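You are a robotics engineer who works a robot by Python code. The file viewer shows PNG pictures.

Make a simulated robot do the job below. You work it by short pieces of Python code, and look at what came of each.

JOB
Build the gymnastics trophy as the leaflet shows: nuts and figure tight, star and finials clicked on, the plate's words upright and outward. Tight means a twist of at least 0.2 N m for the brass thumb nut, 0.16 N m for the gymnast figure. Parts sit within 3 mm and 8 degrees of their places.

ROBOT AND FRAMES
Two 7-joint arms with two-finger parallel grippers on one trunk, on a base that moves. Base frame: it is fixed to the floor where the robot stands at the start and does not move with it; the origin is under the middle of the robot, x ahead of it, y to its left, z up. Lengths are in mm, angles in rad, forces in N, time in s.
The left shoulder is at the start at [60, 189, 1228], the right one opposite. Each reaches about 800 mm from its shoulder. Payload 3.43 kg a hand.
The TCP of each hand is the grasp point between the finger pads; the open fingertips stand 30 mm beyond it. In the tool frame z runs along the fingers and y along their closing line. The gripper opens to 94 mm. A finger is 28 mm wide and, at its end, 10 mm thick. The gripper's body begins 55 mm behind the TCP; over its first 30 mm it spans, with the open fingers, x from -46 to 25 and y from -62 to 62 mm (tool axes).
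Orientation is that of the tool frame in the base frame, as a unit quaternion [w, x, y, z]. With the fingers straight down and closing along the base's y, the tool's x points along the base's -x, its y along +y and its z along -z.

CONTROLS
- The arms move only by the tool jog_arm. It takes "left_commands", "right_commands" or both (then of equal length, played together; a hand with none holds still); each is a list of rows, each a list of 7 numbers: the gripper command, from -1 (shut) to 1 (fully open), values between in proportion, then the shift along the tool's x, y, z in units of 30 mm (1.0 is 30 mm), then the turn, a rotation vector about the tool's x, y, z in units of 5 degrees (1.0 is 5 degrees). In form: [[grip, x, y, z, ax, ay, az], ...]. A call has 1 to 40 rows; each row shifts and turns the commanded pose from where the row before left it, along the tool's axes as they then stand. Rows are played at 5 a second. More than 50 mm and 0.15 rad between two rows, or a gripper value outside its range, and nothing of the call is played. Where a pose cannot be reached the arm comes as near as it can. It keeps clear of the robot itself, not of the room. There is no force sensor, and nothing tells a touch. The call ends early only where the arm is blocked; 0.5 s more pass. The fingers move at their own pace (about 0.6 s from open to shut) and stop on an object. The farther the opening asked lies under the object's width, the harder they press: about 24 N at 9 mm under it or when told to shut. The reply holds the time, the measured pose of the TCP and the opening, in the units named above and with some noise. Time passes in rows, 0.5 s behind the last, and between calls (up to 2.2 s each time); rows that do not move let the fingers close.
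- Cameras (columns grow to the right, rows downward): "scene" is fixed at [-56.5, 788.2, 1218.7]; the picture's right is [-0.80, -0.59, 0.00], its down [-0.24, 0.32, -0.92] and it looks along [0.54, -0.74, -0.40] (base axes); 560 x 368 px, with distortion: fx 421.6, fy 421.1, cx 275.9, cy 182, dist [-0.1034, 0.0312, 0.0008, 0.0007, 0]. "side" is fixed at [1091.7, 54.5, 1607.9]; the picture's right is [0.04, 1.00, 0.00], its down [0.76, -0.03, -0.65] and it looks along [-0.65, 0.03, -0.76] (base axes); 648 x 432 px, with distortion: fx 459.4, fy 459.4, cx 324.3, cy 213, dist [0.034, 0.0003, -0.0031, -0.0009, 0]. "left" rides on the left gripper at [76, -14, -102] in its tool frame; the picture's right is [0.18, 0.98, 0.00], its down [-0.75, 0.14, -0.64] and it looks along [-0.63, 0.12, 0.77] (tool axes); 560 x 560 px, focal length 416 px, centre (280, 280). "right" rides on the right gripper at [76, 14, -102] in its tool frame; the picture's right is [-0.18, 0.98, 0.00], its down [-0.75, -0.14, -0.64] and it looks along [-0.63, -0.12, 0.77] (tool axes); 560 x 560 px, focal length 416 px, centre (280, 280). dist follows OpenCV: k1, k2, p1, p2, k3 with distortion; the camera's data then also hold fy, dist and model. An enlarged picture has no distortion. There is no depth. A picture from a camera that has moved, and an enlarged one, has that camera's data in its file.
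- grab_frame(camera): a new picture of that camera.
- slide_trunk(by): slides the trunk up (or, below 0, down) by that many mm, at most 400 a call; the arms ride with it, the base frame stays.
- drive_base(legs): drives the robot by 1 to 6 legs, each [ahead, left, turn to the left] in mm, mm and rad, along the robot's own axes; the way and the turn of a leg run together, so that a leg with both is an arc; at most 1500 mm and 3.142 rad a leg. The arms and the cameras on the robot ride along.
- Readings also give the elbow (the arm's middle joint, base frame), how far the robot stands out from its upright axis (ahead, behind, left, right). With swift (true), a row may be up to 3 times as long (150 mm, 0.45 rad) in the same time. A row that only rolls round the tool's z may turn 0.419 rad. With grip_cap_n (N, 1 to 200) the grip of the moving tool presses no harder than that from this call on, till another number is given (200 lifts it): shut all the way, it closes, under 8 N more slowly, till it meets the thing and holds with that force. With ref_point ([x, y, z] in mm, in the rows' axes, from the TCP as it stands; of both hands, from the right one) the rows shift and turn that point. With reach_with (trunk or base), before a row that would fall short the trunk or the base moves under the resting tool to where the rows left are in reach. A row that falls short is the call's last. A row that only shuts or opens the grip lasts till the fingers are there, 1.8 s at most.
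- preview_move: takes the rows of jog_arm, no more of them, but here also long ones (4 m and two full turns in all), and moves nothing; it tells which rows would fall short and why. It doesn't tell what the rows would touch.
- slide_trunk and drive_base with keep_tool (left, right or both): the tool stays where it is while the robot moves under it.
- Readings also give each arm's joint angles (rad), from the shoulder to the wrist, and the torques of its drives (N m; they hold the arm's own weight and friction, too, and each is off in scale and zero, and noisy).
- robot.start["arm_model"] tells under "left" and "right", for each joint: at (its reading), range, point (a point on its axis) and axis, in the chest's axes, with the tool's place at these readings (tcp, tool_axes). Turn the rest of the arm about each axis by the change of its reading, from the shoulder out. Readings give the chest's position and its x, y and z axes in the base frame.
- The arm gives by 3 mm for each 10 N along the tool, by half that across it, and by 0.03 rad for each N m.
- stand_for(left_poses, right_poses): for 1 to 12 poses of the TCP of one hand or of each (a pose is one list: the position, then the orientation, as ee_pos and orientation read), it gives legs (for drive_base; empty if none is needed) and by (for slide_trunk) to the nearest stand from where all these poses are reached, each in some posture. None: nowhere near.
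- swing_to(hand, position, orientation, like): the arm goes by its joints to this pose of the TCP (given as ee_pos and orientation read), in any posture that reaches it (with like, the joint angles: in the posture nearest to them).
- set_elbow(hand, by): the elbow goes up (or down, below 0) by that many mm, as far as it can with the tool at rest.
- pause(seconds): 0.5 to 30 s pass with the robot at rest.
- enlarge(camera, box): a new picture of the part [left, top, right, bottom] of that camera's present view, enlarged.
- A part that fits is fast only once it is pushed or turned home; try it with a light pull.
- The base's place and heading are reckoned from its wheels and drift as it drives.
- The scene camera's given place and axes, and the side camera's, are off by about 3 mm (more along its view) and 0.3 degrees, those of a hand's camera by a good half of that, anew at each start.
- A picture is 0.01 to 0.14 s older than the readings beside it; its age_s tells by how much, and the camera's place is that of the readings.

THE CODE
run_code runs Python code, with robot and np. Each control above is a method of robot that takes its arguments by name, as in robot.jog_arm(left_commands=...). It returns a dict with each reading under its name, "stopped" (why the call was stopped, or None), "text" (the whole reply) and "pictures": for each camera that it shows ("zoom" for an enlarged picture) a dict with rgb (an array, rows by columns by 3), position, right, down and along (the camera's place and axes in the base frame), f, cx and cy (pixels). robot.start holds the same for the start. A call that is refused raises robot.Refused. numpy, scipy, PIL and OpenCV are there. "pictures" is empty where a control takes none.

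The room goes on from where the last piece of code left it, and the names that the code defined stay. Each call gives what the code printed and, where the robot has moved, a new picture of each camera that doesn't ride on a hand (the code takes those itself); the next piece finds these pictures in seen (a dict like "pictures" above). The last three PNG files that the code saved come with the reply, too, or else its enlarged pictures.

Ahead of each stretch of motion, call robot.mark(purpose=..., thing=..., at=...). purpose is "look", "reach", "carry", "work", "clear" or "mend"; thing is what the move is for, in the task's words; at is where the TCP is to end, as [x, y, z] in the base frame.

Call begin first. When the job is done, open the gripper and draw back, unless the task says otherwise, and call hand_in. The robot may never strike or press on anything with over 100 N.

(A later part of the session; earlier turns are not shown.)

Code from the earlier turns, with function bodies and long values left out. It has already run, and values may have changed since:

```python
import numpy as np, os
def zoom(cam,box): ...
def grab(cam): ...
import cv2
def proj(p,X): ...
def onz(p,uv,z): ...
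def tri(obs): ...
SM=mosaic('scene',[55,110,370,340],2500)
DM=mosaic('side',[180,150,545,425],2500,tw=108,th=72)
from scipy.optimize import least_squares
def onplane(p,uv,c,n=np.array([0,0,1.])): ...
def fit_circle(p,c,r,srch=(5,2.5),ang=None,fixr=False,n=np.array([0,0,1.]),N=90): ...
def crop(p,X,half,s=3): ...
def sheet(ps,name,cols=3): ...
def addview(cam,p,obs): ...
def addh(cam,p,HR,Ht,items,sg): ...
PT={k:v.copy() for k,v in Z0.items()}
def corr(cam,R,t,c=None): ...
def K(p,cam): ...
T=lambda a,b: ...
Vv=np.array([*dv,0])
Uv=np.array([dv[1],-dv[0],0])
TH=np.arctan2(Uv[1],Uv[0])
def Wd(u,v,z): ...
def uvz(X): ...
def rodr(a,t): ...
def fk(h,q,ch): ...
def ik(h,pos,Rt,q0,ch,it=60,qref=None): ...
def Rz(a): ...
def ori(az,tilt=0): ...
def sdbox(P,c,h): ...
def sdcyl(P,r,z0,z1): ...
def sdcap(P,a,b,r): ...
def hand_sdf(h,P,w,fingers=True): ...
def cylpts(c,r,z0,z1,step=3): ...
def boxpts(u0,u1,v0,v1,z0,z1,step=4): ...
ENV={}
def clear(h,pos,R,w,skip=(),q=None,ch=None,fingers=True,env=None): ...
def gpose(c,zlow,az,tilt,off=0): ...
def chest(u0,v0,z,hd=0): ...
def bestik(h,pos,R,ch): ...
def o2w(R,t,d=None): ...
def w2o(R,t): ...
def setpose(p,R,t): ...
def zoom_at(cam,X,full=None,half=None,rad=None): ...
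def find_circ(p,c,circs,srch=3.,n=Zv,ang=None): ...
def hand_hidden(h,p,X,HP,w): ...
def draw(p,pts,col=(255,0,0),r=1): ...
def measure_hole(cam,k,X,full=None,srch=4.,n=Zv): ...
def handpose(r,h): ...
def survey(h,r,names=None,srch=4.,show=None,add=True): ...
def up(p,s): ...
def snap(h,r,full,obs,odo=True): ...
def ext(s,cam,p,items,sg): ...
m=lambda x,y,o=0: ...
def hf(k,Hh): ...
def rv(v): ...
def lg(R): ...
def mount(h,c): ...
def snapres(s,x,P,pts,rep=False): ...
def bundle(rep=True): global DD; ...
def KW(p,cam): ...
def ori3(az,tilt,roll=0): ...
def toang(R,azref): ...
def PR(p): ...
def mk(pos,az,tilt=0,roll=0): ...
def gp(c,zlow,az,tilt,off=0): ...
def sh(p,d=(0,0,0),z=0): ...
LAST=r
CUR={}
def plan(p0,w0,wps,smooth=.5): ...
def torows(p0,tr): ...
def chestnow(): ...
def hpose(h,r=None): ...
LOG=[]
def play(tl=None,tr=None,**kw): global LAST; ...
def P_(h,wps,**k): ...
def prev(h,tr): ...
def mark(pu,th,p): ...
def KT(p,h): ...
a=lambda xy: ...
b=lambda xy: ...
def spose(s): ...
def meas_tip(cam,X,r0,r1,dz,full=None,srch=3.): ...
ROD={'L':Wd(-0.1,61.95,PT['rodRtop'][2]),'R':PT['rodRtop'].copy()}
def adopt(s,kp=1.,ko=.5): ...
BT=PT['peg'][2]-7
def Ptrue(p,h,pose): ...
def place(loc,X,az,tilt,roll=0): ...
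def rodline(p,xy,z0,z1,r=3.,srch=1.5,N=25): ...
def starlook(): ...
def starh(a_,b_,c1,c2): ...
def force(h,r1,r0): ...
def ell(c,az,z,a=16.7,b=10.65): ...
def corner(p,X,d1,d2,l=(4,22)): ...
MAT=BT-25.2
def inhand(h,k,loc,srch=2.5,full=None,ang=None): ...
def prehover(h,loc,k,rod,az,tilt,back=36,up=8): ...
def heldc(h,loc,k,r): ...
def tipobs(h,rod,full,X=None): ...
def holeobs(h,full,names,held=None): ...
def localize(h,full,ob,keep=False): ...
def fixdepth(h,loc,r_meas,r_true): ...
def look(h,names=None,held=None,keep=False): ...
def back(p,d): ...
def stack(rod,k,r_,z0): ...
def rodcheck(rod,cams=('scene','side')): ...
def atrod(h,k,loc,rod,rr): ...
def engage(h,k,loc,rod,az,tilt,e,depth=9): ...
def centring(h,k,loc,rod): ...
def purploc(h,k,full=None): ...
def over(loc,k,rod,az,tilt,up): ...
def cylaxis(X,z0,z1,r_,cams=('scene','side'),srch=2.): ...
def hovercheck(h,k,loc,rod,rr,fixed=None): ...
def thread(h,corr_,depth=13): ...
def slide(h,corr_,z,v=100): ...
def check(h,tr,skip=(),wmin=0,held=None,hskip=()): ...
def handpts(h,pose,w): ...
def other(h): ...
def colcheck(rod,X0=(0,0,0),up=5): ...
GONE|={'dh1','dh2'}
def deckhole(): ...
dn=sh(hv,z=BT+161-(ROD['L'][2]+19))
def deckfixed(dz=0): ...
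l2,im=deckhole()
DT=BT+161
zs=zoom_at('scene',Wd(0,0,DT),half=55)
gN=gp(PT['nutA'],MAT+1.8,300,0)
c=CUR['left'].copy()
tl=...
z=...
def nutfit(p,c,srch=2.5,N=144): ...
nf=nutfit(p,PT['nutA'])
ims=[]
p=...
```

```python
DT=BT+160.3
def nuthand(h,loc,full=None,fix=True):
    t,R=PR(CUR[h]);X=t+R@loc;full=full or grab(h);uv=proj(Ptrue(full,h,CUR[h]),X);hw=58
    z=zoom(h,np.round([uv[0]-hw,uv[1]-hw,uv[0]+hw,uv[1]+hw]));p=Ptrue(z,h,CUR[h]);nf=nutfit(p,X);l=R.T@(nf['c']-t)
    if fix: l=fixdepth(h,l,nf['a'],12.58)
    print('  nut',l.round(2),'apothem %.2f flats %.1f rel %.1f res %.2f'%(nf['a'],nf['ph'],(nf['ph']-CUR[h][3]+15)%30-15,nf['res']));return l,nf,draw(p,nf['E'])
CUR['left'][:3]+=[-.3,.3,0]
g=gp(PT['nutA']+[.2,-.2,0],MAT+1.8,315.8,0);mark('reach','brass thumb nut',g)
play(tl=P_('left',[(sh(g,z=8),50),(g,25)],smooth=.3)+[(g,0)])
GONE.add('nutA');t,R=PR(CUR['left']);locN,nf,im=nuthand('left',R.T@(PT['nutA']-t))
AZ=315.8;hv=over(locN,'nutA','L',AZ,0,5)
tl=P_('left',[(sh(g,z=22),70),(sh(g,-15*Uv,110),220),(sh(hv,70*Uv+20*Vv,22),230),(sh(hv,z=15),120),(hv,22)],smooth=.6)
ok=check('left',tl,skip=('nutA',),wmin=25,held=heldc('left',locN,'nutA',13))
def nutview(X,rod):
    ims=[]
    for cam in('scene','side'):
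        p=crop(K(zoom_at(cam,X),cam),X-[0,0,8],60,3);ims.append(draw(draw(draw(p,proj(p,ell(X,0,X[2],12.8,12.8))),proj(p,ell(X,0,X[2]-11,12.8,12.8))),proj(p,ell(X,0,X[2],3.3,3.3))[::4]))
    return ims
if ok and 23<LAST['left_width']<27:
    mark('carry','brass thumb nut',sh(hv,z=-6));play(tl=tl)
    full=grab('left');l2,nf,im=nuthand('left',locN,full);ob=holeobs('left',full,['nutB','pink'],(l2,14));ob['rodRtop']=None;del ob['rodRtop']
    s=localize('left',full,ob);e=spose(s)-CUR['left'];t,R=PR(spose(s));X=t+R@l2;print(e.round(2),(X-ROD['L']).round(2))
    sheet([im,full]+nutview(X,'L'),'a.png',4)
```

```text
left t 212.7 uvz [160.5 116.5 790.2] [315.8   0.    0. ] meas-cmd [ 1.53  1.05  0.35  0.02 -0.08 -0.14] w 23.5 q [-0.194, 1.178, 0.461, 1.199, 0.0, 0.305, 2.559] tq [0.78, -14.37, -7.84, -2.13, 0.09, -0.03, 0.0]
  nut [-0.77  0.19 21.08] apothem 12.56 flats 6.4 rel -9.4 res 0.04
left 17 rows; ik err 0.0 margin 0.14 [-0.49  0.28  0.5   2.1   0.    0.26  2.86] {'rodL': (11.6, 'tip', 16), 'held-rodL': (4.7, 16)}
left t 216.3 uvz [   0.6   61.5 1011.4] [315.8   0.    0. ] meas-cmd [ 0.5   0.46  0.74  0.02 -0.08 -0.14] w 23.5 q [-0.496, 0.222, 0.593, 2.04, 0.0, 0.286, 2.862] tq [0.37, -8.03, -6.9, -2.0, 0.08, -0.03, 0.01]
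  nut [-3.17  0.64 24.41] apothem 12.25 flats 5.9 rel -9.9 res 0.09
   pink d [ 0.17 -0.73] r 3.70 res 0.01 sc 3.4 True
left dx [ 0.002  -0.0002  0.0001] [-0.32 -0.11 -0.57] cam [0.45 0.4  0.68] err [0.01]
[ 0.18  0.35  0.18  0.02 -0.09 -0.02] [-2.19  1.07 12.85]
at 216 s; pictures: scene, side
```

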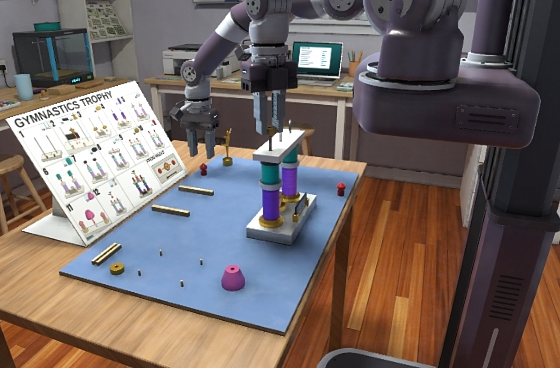

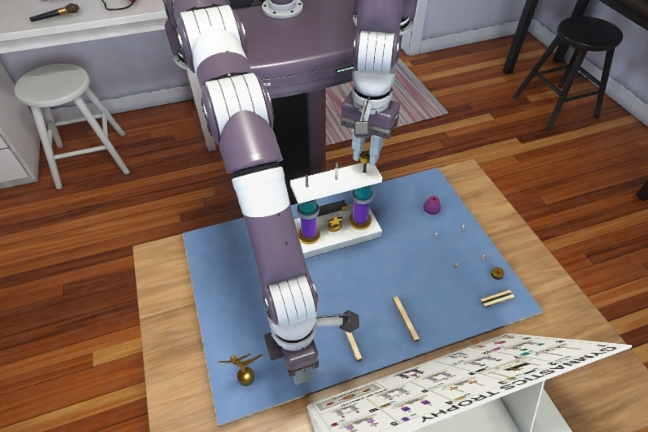

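View /workdir/runs/start0/a.png

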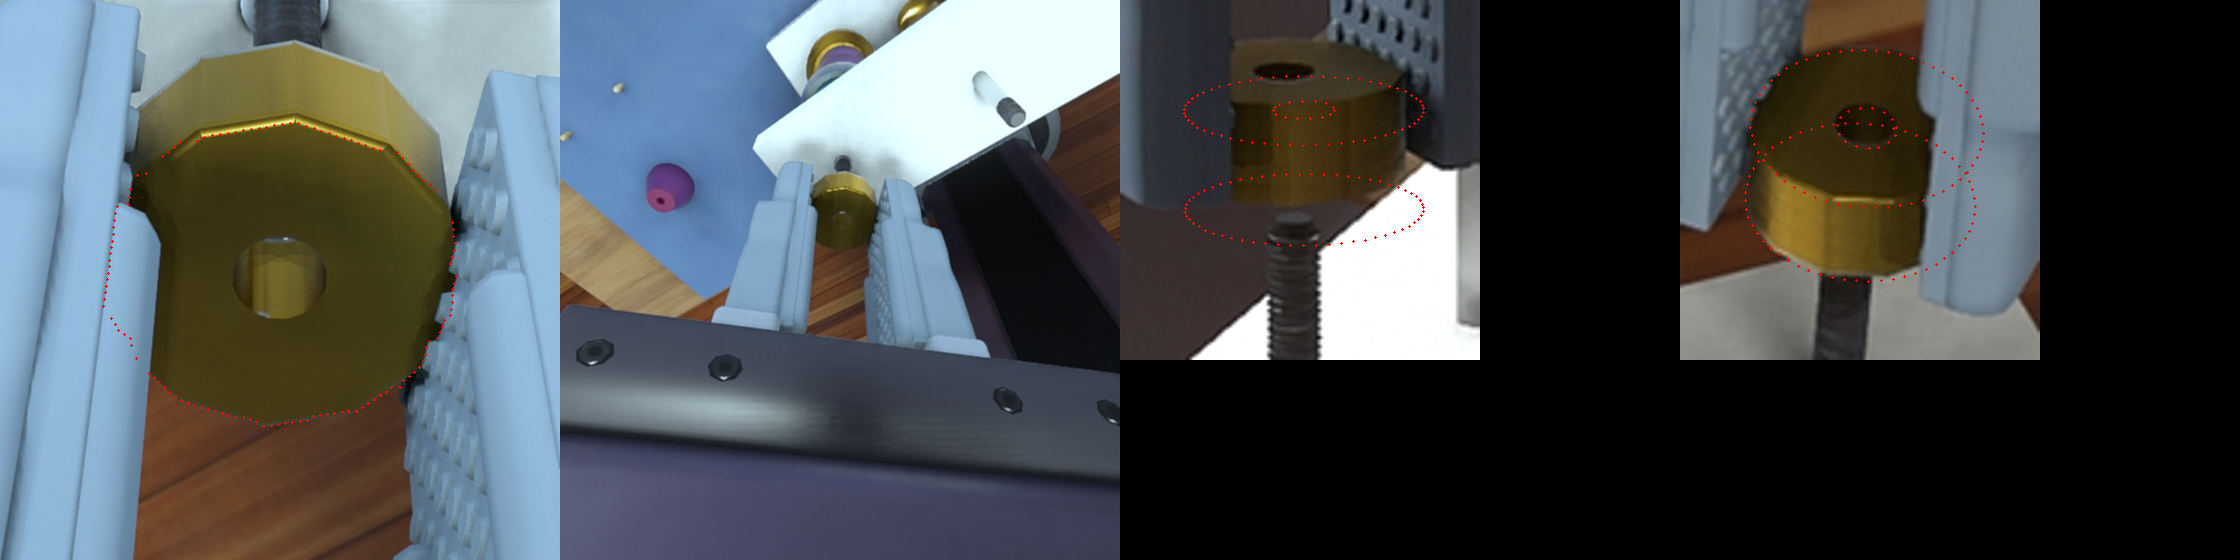

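```python
def holetri(X,r_=3.3,cams=('scene','side'),srch=2.5):
    obs=[];ims=[]
    for cam in cams:
        p=K(zoom_at(cam,X),cam);c,s_=find_circ(p,X,[(r_,0)],srch);f=fit_circle(p,c,r_,srch=(2,1.5),fixr=True);obs.append((p,f['uv']))
        p=crop(p,X,45,3);ims.append(draw(p,proj(p,ell(f['c'],0,X[2],r_,r_))[::3]))
    Y,er=tri(obs);return Y,er,ims
t,R=PR(spose(s));l2,nf,im=nuthand('left',locN,fix=False);X=t+R@l2;print((X-ROD['L']).round(2))
Y,er,ims=holetri(X);print((Y-ROD['L']).round(2),er)
sheet(ims+nutview(Y,'L'),'a.png',4)
```

```text
nut [-1.13  0.25 21.08] apothem 12.25 flats 5.9 rel -9.9 res 0.08
[-0.19  0.47 16.18]
[ 0.94  0.36 16.41] [0.07, 0.07]
at 216 s; pictures: a.png
```

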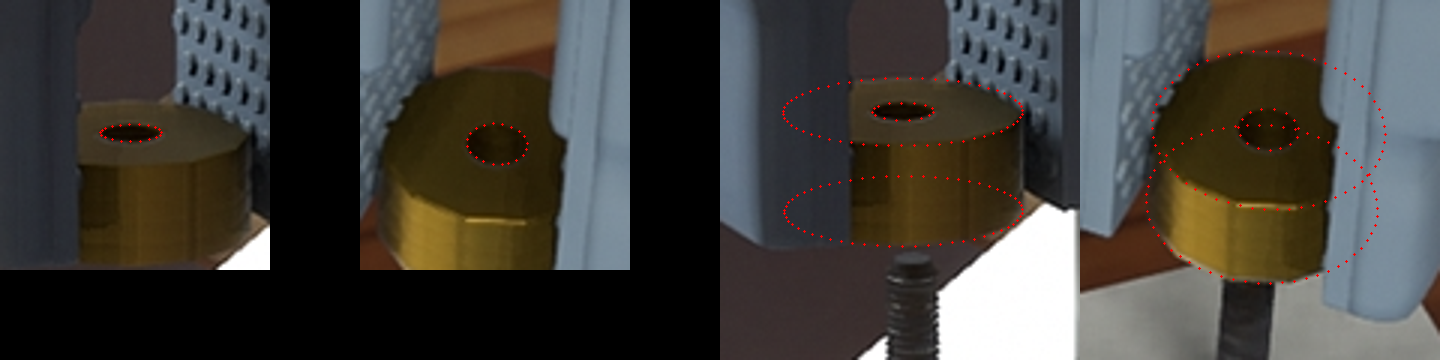

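```python
RH=LAST;Y0=Y.copy();c0=CUR['left'].copy()
thread('left',[-.5,-.25,0],8.5)
Y,er,ims=holetri(ROD['L']+[0,0,9]);print((Y-ROD['L']).round(2),er,force('left',LAST,RH))
l2,nf,im=nuthand('left',locN,fix=False)
sheet(ims+[cv2.resize(im['rgb'],(270,270))],'a.png',4)
```

```text
left t 217.5 uvz [   0.    61.5 1002.9] [315.8   0.    0. ] meas-cmd [ 1.1   1.21 -0.06  0.02 -0.08 -0.14] w 23.5 q [-0.497, 0.246, 0.609, 2.03, 0.0, 0.257, 2.864] tq [0.5, -8.65, -6.95, -1.73, 0.02, -0.04, 0.03]
[ 0.86 -0.07  6.98] [0.04, 0.04] [ 0.2 -0.8 -1.2]
  nut [-1.12  0.27 21.08] apothem 12.24 flats 5.6 rel -10.2 res 0.08
at 218 s; pictures: scene, side, a.png
```

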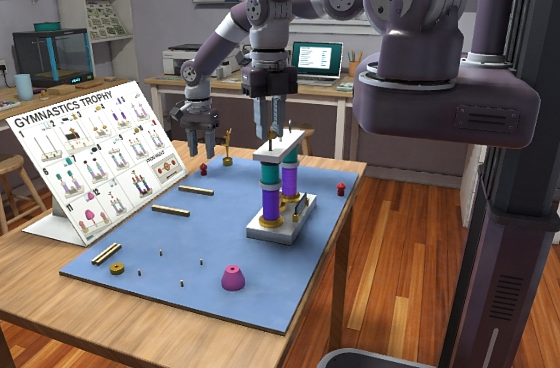

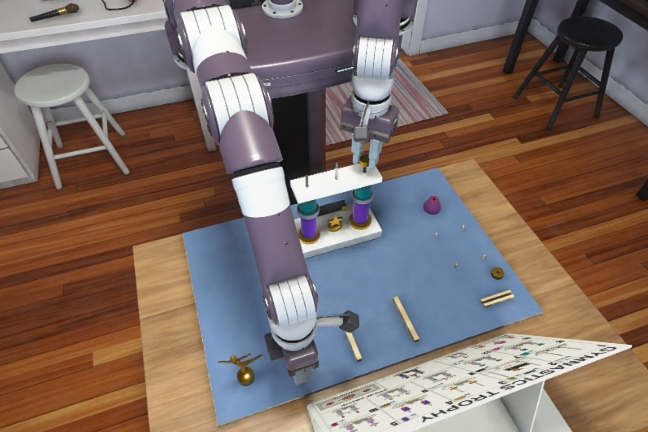

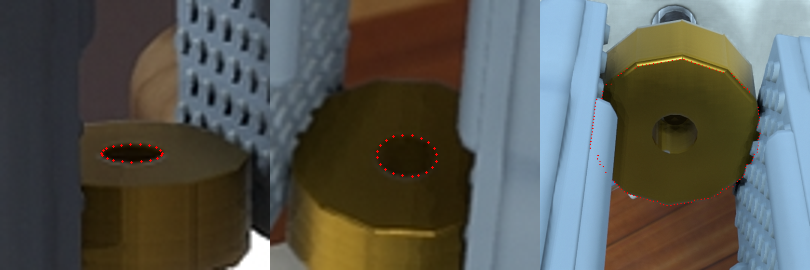

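```python
zt=Y[2]-ROD['L'][2]
for i in range(6):
    step=min(4.5,zt+ROD['L'][2]-11-DT+1)
    play(tl=P_('left',[(sh(CUR['left'],[-.4,0,0] if i==0 else [0,0,0],-step),15)],smooth=.2))
    best=None
    for guess in(0,2,4):
        Y,er,ims=holetri(ROD['L']+[0.3,0,zt-step+guess],srch=2)
        if best is None or max(er)+.3*np.linalg.norm((Y-ROD['L'])[:2])<best[0]: best=(max(er)+.3*np.linalg.norm((Y-ROD['L'])[:2]),Y,er,ims)
    _,Y,er,ims=best;F_=force('left',LAST,RH);print((Y-ROD['L']).round(2),er,F_)
    lag=Y[2]-ROD['L'][2]-(zt-step);zt-=step
    if lag>1.2 or F_[2]>5 or max(er)>.4: break
l2,nf,im=nuthand('left',locN,fix=False)
sheet(ims+[cv2.resize(im['rgb'],(270,270))],'a.png',4)
```

```text
left t 218.3 uvz [ -0.3  61.6 998.4] [315.8   0.    0. ] meas-cmd [ 0.7   0.21  1.74  0.02 -0.08 -0.14] w 23.5 q [-0.497, 0.253, 0.616, 2.026, 0.0, 0.246, 2.864] tq [0.42, -8.07, -6.86, -1.79, -0.05, -0.06, 0.08]
[ 0.46 -0.3   3.54] [0.03, 0.03] [-0.1 -1.   0.2]
left t 219.1 uvz [ -0.3  61.6 993.9] [315.8   0.    0. ] meas-cmd [ 0.6  -0.09  0.84  0.02 -0.08 -0.14] w 23.5 q [-0.501, 0.265, 0.623, 2.019, 0.0, 0.234, 2.868] tq [0.27, -8.62, -7.05, -1.78, 0.03, -0.07, 0.02]
[-0.12 -0.87 -1.04] [0.07, 0.07] [ 0.2 -0.1 -1.2]
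left t 220.1 uvz [ -0.3  61.6 989.4] [315.8   0.    0. ] meas-cmd [ 0.5   1.01 -0.06  0.02 -0.08 -0.14] w 23.5 q [-0.497, 0.279, 0.632, 2.014, 0.0, 0.218, 2.862] tq [0.5, -8.26, -7.06, -2.0, -0.01, -0.01, 0.06]
[-0.73  0.25 -3.  ] [0.22, 0.22] [-0.1 -0.9 -0.9]
  nut [-1.12  0.22 21.08] apothem 12.23 flats 5.3 rel -10.5 res 0.07
at 220 s; pictures: scene, side, a.png
```

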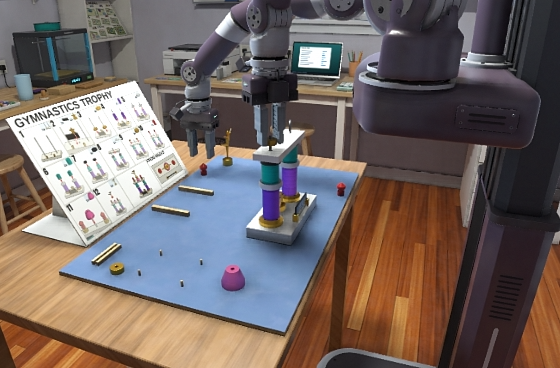

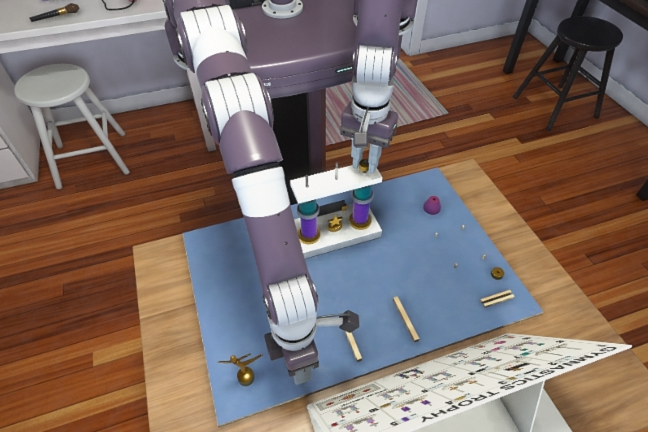

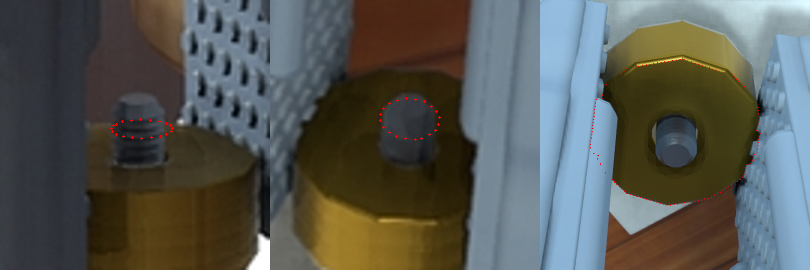

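```python
def gapview(rod,z,s=5):
    X=np.array([*ROD[rod][:2],z]);ims=[]
    for cam in('scene','side'):
        p=crop(K(zoom_at(cam,X),cam),X,50,s);q=draw(p,proj(p,ell(X,0,DT,12.8,12.8)));ims.append(draw(q,proj(p,ell(X,0,DT+11,12.8,12.8)),(0,255,0)))
    return ims
for step in(6,4,4):
    play(tl=P_('left',[(sh(CUR['left'],z=-step),15)],smooth=.2))
    F_=force('left',LAST,RH);ez=hpose('left')[2]-CUR['left'][2];print('gap cmd',round(CUR['left'][2]-32.1+.4-DT,1),F_)
    if F_[2]>4 or ez>2.5: break
l2,nf,im=nuthand('left',locN,fix=False)
sheet(gapview('L',DT+10)+[im],'a.png',3)
```

```text
left t 220.9 uvz [ -0.3  61.6 983.4] [315.8   0.    0. ] meas-cmd [ 0.7   0.31 -0.66  0.02 -0.08 -0.14] w 23.5 q [-0.496, 0.295, 0.639, 2.004, 0.0, 0.206, 2.861] tq [0.23, -8.79, -6.85, -1.73, -0.05, -0.05, 0.08]
gap cmd 7.7 [ 0.2 -0.5 -1.4]
left t 221.6 uvz [ -0.3  61.6 979.4] [315.8   0.    0. ] meas-cmd [ 0.91  1.41  3.44  0.02  0.03 -0.11] w 23.5 q [-0.496, 0.3, 0.644, 2.002, 0.003, 0.195, 2.857] tq [0.63, -6.86, -6.14, -1.63, -0.1, 0.09, 0.09]
gap cmd 3.7 [ 0.1 -1.8  3.1]
  nut [-0.63  0.13 21.08] apothem 12.53 flats 6.4 rel -9.4 res 0.08
at 222 s; pictures: scene, side, a.png
```

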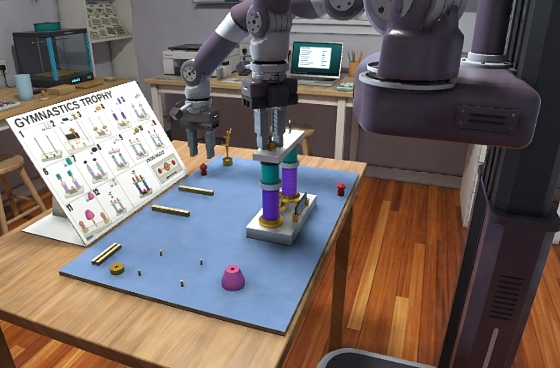

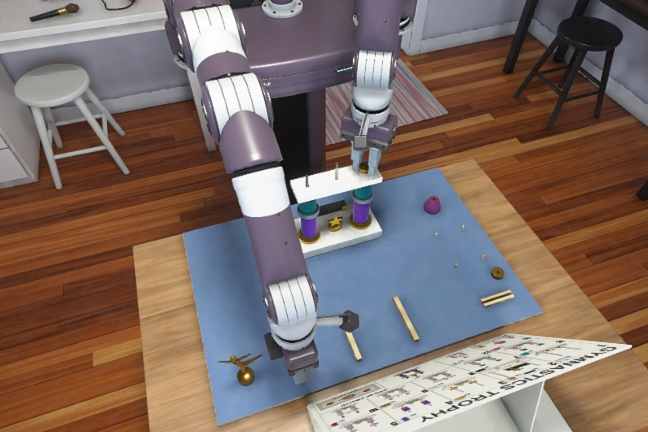

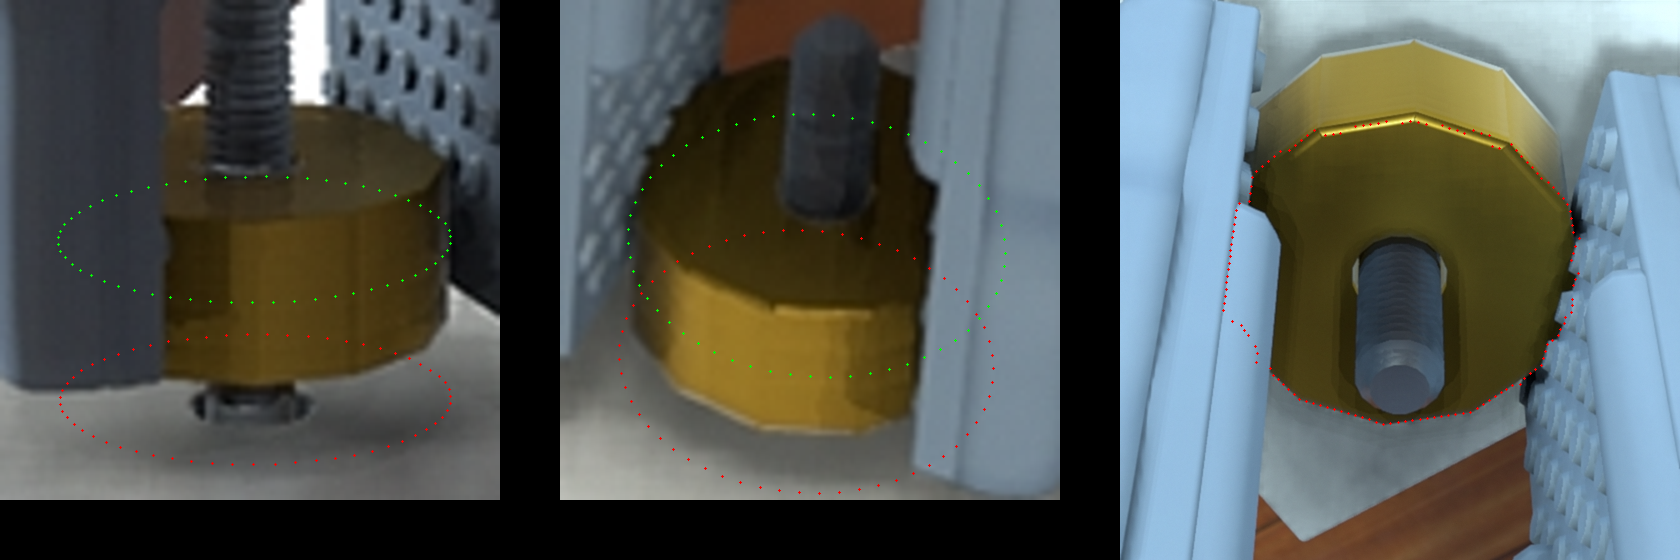

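```python
def rolltr(h,daz,w,rate=22,p0=None,ramp=True):
    c=(CUR[h] if p0 is None else p0).copy();n=int(np.ceil(abs(daz)/rate))+(1 if ramp else 0);wts=np.ones(n)
    if ramp and n>2: wts[0]=wts[-1]=.5
    a=np.cumsum(wts)/wts.sum()*daz
    return [(c+[0,0,0,x,0,0],w) for x in a]
DT=BT+159.6
def nutgap(rod,show=True):
    # lower edge of the nut facing the scene camera, and top edge facing it
    X=np.array([*ROD[rod][:2],DT+8]);p=crop(K(zoom_at('scene',X),'scene'),X,50,5);q=draw(p,proj(p,ell(X,0,DT,12.8,12.8)));q=draw(q,proj(p,ell(X,0,DT+11,12.8,12.8)),(0,255,0))
    p2=crop(K(zoom_at('side',X),'side'),X,50,5);q2=draw(draw(p2,proj(p2,ell(X,0,DT,12.8,12.8))),proj(p2,ell(X,0,DT+11,12.8,12.8)),(0,255,0))
    return [q,q2]
mark('work','brass thumb nut',CUR['left'])
i0=nutgap('L')
play(tl=rolltr('left',-150,0));print(force('left',LAST,RH))
l2,nf,im=nuthand('left',locN,fix=False)
sheet([i0[0]]+nutgap('L')+[im],'a.png',4)
```

```text
left t 223.6 uvz [ -0.3  61.6 979.4] [165.8   0.    0. ] meas-cmd [-0.1   0.92  1.44  0.41 -0.12 -0.11] w 23.5 q [-0.501, 0.305, 0.637, 2.007, -0.021, 0.192, 0.274] tq [-0.04, -6.85, -5.94, -1.75, 0.2, -0.35, -0.02]
[-0.7  2.1  5.9]
  nut [-0.63  0.14 21.08] apothem 12.52 flats 6.6 rel -9.2 res 0.02
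at 224 s; pictures: scene, side
```

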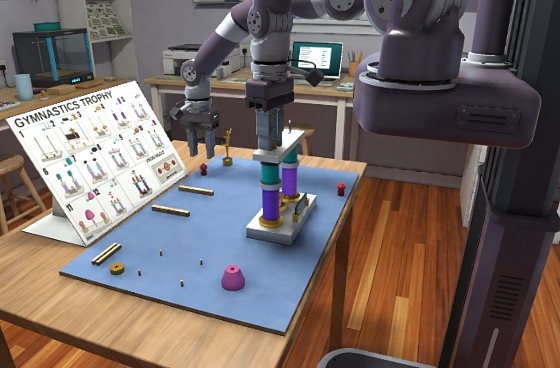

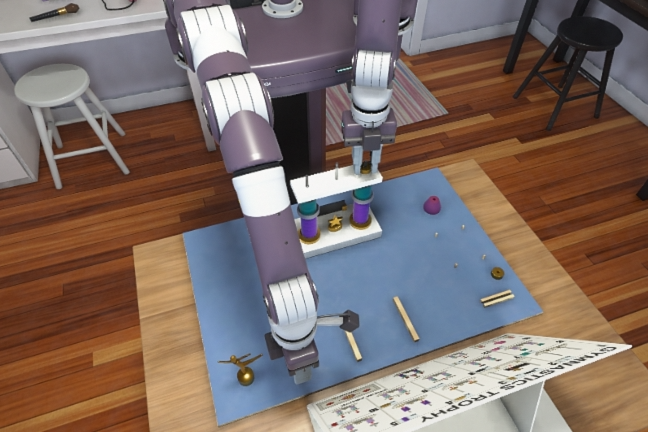

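View /workdir/runs/start0/a.png

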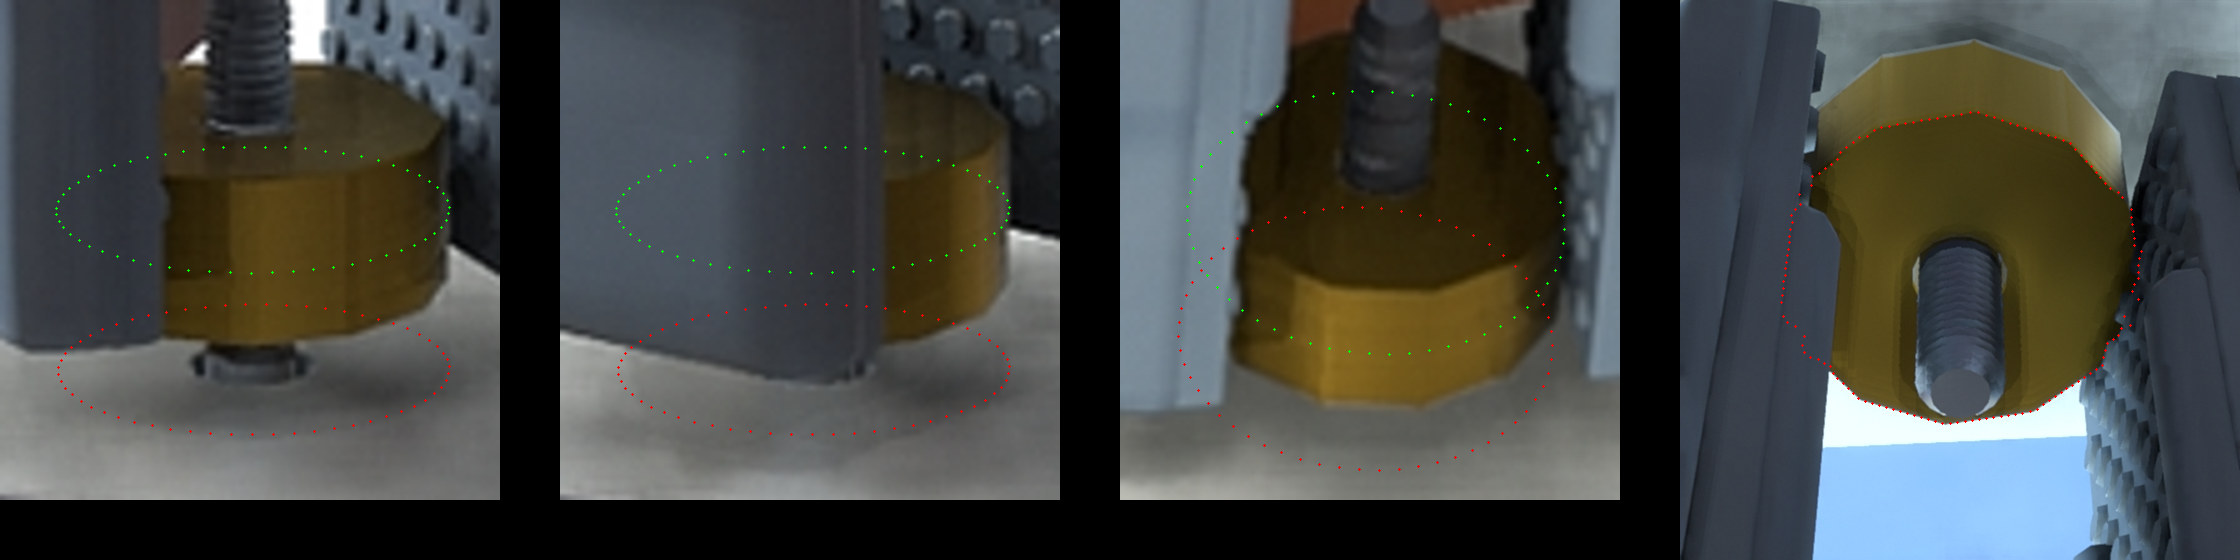

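```python
def screwtr(h,daz,w,dz=0,p0=None,rate=23):
    tr=rolltr(h,daz,w,rate,p0);c=(CUR[h] if p0 is None else p0)
    return [(sh(p,z=dz*(p[3]-c[3])/daz),w_) for p,w_ in tr]
try: print(robot.preview_move(left_commands=torows(CUR['left'],screwtr('left',-180,0,-.5)))['text'])
except robot.Refused as ex: print('refused',ex)
try: play(tl=screwtr('left',-180,0,.8))
except robot.Refused as ex:
    print('refused',ex);play(tl=rolltr('left',-180,0,23))
sheet(nutgap('L'),'a.png',4)
```

```text
every row is in reach
left t 226.0 uvz [ -0.3  61.6 980.2] [-14.2   0.    0. ] meas-cmd [ 0.91  1.51 -0.36  0.07  0.    0.  ] w 23.4 q [-0.497, 0.316, 0.621, 2.016, -0.005, 0.187, -2.894] tq [0.61, -8.27, -6.23, -1.16, -0.01, 0.15, 0.05]
at 226 s; pictures: scene, side, a.png
```

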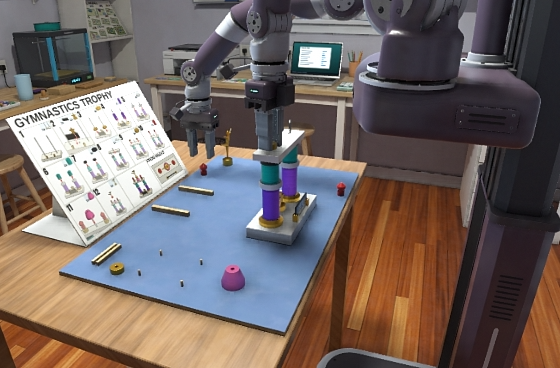

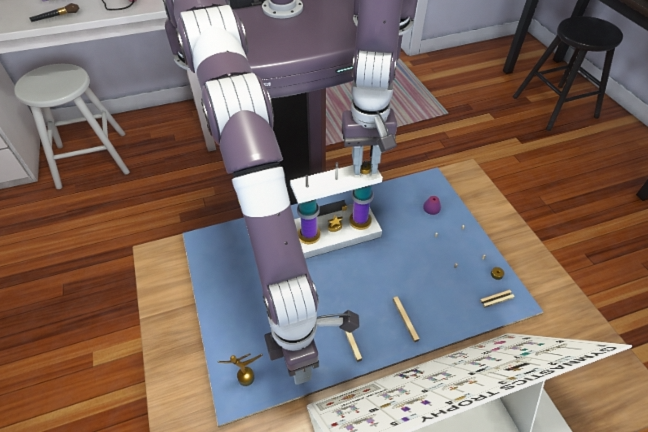

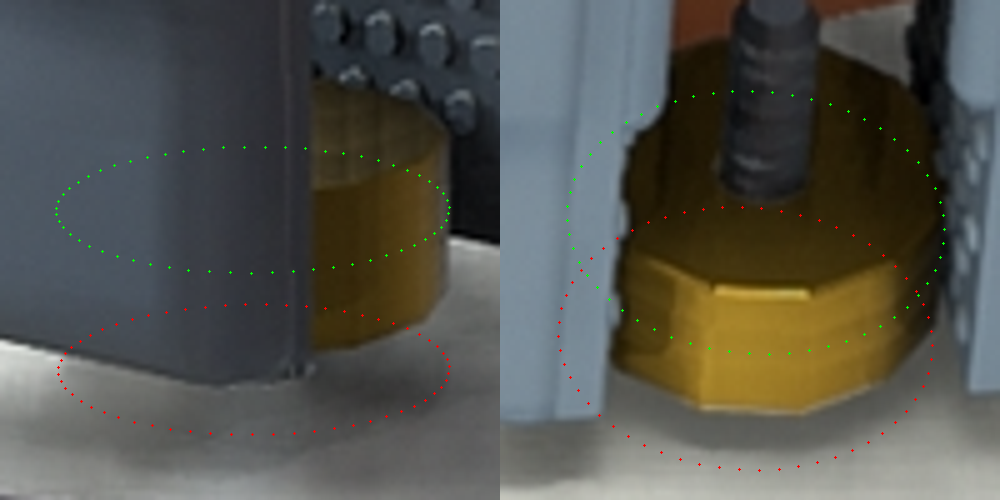

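```python
def stroke(h,daz=330,pitch=1.,wopen=35,fwd=None,**kw):
    c=CUR[h].copy();a=[(c,wopen)]+rolltr(h,daz,wopen,23);p=a[-1][0];fwd=daz if fwd is None else fwd
    a+=[(p,wopen),(p,0)]+screwtr(h,-fwd,0,-pitch*fwd/360,p0=p)
    return play(**{'tl' if h=='left' else 'tr':a},**kw)
ims=[]
for i in range(4):
    ok=stroke('left')
    ims.append(cv2.resize(nutgap('L')[1]['rgb'],(400,400)))
    if not ok or abs(LAST['left_joint torques'][6])>.17 or not 22.5<LAST['left_width']<26: break
sheet(ims,'a.png',4)
```

```text
left t 234.2 uvz [ -0.3  61.6 979.2] [-14.2   0.    0. ] meas-cmd [ 0.7   0.21 -0.44  0.18 -0.23  0.01] w 24.9 q [-0.496, 0.316, 0.637, 2.002, -0.002, 0.19, -2.894] tq [0.66, -8.87, -8.21, -3.15, -0.13, -0.37, 0.07]
left t 242.3 uvz [ -0.3  61.6 978.3] [-14.2   0.    0. ] meas-cmd [-0.4   0.92  0.58  0.07 -0.23  0.12] w 23.4 q [-0.497, 0.33, 0.618, 2.014, -0.007, 0.182, -2.89] tq [0.78, -8.59, -7.78, -3.13, 0.08, -0.69, 0.02]
left t 250.5 uvz [ -0.3  61.6 977.4] [-14.2   0.    0. ] meas-cmd [-1.39  2.03 -2.81 -0.16 -0.23  0.12] w 23.4 q [-0.494, 0.347, 0.602, 2.025, 0.007, 0.171, -2.909] tq [1.12, -10.1, -8.56, -3.81, 0.01, -1.07, 0.04]
left t 258.8 uvz [ -0.3  61.6 976.5] [-14.2   0.    0. ] meas-cmd [-0.69  2.32 -0.59  0.07 -0.22  0.23] w 23.4 q [-0.499, 0.346, 0.611, 2.018, -0.017, 0.169, -2.876] tq [0.16, -8.51, -8.01, -3.83, -0.01, -0.76, 0.02]
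at 259 s; pictures: scene, side, a.png
```

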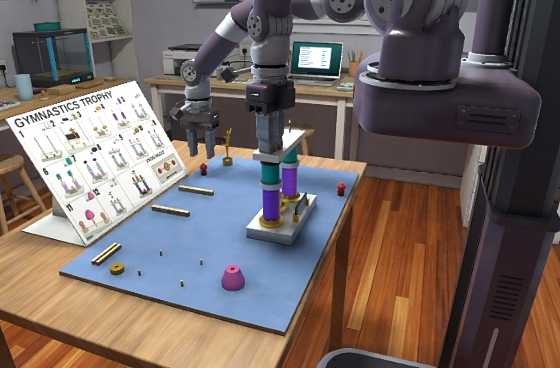

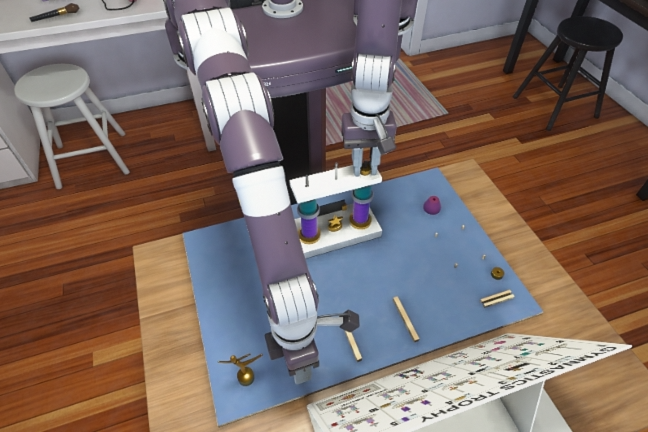

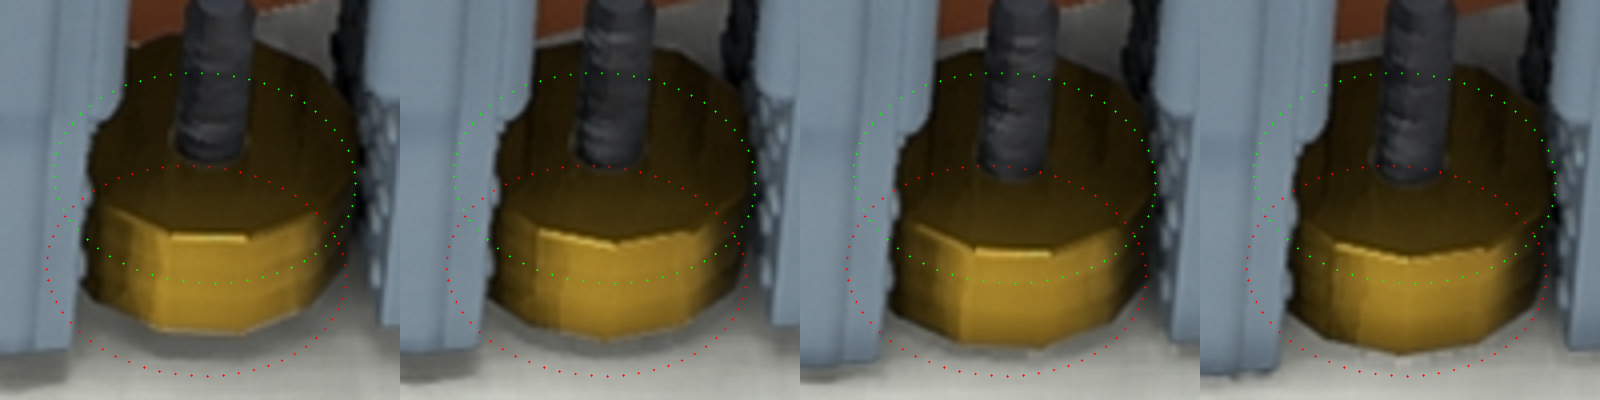

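```python
def wind(h,daz,dz=0,wopen=35,**kw):
    c=CUR[h].copy();a=[(c,wopen)]+screwtr(h,daz,wopen,dz);return play(**{'tl' if h=='left' else 'tr':a},**kw)
def turn(h,daz,pitch=.9,close=True,rate=23,**kw):
    c=CUR[h].copy();a=([(c,0)] if close else [])+screwtr(h,-daz,0,-pitch*daz/360,rate=rate);return play(**{'tl' if h=='left' else 'tr':a},**kw)
wind('left',315,.9);i0=nutgap('L')[0]
turn('left',315)
wind('left',315,.7);i1=nutgap('L')[0]
sheet([i0,i1],'a.png',4)
```

```text
left t 262.7 uvz [ -0.3  61.6 977.4] [300.8   0.    0. ] meas-cmd [ 0.    0.92 -2.09  0.51  0.19 -0.17] w 35.3 q [-0.496, 0.332, 0.621, 2.018, 0.019, 0.166, 2.59] tq [0.59, -9.07, -6.67, -1.2, -0.02, -0.03, 0.01]
left t 266.6 uvz [ -0.3  61.6 976.6] [-14.2   0.    0. ] meas-cmd [-0.6   1.02 -0.8   0.76  0.23 -0.01] w 23.3 q [-0.497, 0.342, 0.609, 2.025, -0.012, 0.159, -2.875] tq [0.05, -8.08, -6.76, -2.16, -0.26, -0.32, -0.31]
left t 270.6 uvz [ -0.3  61.6 977.3] [300.8   0.    0. ] meas-cmd [-0.1   1.32 -1.2   0.26 -0.07 -0.15] w 35.6 q [-0.494, 0.337, 0.618, 2.016, 0.005, 0.169, 2.597] tq [0.21, -8.19, -7.1, -1.9, -0.05, 0.08, 0.08]
at 271 s; pictures: scene, side, a.png
```

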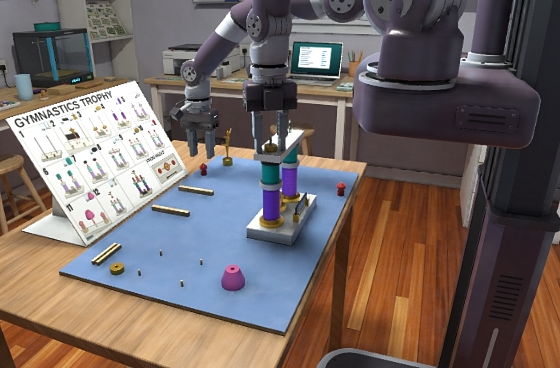

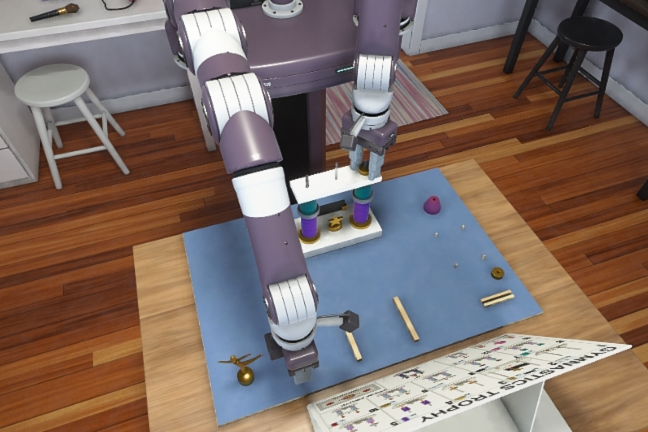

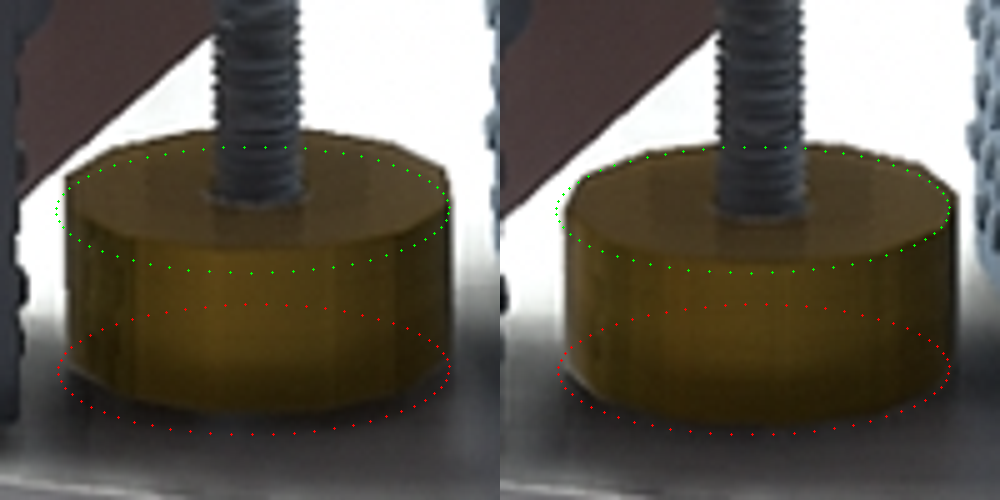

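```python
def tiptri(X,cams=('scene','side')):
    A=[];b=[]
    for cam in cams:
        p=K(zoom_at(cam,X),cam);n,o=rodline(p,X,X[2]-14,X[2]-4,3,1.8,10);ok=np.abs(o[:,1]-6)<.7
        A.append(n[:2]);b.append(np.median(o[ok,0]) if ok.any() else np.nan);print('   ',cam,round(b[-1],2),ok.sum())
    return np.linalg.solve(A,b)
print('R',tiptri(ROD['R']));print('stud',tiptri(Wd(0,0,DT+44)))
ims=[]
for cam,P0 in(('scene',SM),('side',DM)):
    for X in(Wd(-57.5,99,BT),Wd(41.5,99,BT)):
        for p in(K(P0,cam),K(zoom_at(cam,X),cam)):
            q=crop(p,X,30,4);ims.append(draw(q,proj(q,X),r=2))
sheet(ims,'a.png',8)
print([ (l[3]['clock'],l[3]['left_joint torques'][6]) for l in LOG[-14:]])
```

```text
scene nan 0
    side -0.57 10
R [nan nan]
    scene nan 0
    side 0.55 3
stud [nan nan]
[(218.3, 0.08), (219.1, 0.02), (220.1, 0.06), (220.9, 0.08), (221.6, 0.09), (223.6, -0.02), (226.0, 0.05), (234.2, 0.07), (242.3, 0.02), (250.5, 0.04), (258.8, 0.02), (262.7, 0.01), (266.6, -0.31), (270.6, 0.08)]
at 271 s; pictures: a.png
```

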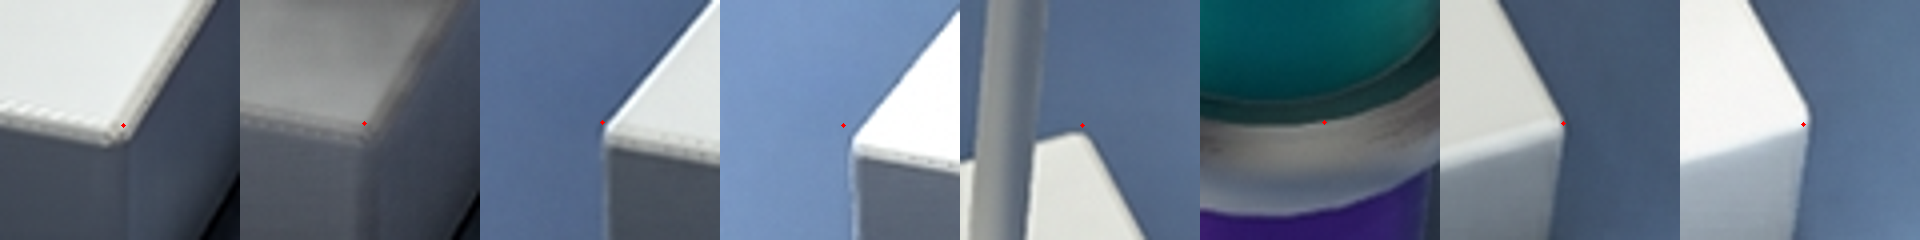

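```python
ims=[]
for X in(ROD['R'],Wd(0,0,DT+44.6)):
    for cam in('scene','side'):
        p=crop(K(zoom_at(cam,X),cam),X,40,5);ims.append(draw(p,proj(p,ell(X,0,X[2],2,2))[::3]))
sheet(ims,'a.png',4)
p1=K(zoom_at('side',Wd(0,0,BT+40),half=62),'side');p2=K(zoom_at('scene',Wd(0,0,BT+10),half=55),'scene')
cs=np.array([Wd(u,v,BT) for u,v in((-57.5,99),(41.5,99),(41.5,-99),(-57.5,-99))])
sheet([draw(p1,proj(p1,cs)),draw(p2,proj(p2,cs))],'b.png')
```

```text
at 271 s; pictures: a.png, b.png
```

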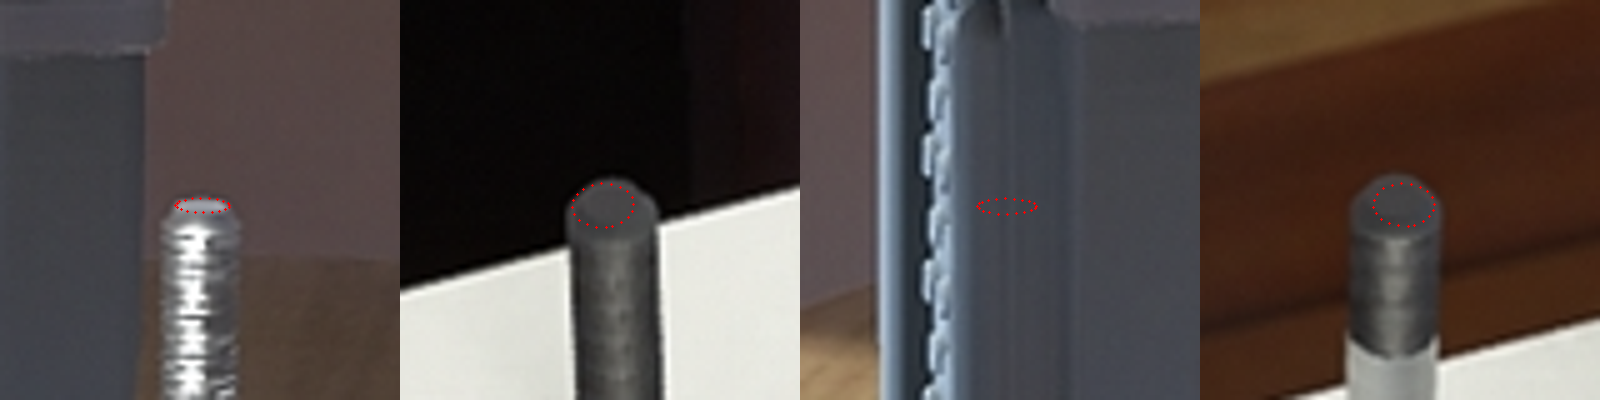

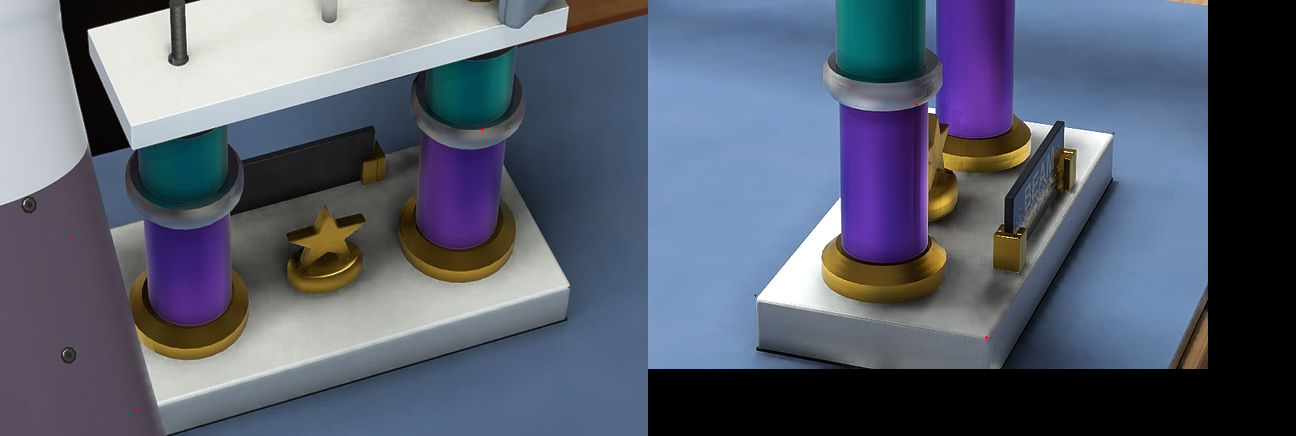

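```python
DT=BT+160.3
def nutph(h,z,srch=2.5):
    t,R=PR(CUR[h]);l,nf,im=nuthand(h,np.array([0,0,t[2]+DZ-z]),fix=False);return nf,im
DZ=-.5
nf0,im0=nutph('left',DT+11)
c=CUR['left'].copy();c2=sh(c,[-.3,.3,0])
play(tl=[(c2,35),(c2,0),(c2,0)]);T0=LAST['left_joint torques'][6]
nf1,im1=nutph('left',DT+11)
play(tl=[(c2+[0,0,0,-a,0,0],0) for a in(2,4)])
nf2,im2=nutph('left',DT+11)
sheet([im0,im1,im2],'a.png')
```

```text
nut [-2.05  1.53 21.86] apothem 12.74 flats 10.3 rel 9.5 res 0.01
left t 271.4 uvz [ -0.5  61.9 977.3] [300.8   0.    0. ] meas-cmd [-0.5   0.82 -1.8   0.36 -0.07 -0.15] w 23.4 q [-0.494, 0.34, 0.618, 2.016, 0.009, 0.169, 2.594] tq [0.78, -8.85, -7.21, -2.08, -0.14, -0.44, 0.1]
  nut [-2.05  0.4  21.86] apothem 12.76 flats 10.2 rel 9.4 res 0.08
left t 272.1 uvz [ -0.5  61.9 977.3] [296.8   0.    0. ] meas-cmd [-0.4   0.62 -1.8   1.32 -0.21 -0.09] w 23.4 q [-0.497, 0.344, 0.614, 2.014, -0.01, 0.173, 2.562] tq [0.41, -9.08, -8.22, -3.06, -0.51, -0.42, -0.33]
  nut [-2.17  0.43 21.86] apothem 12.73 flats 6.8 rel 10.0 res 0.12
at 272 s; pictures: scene, side, a.png
```

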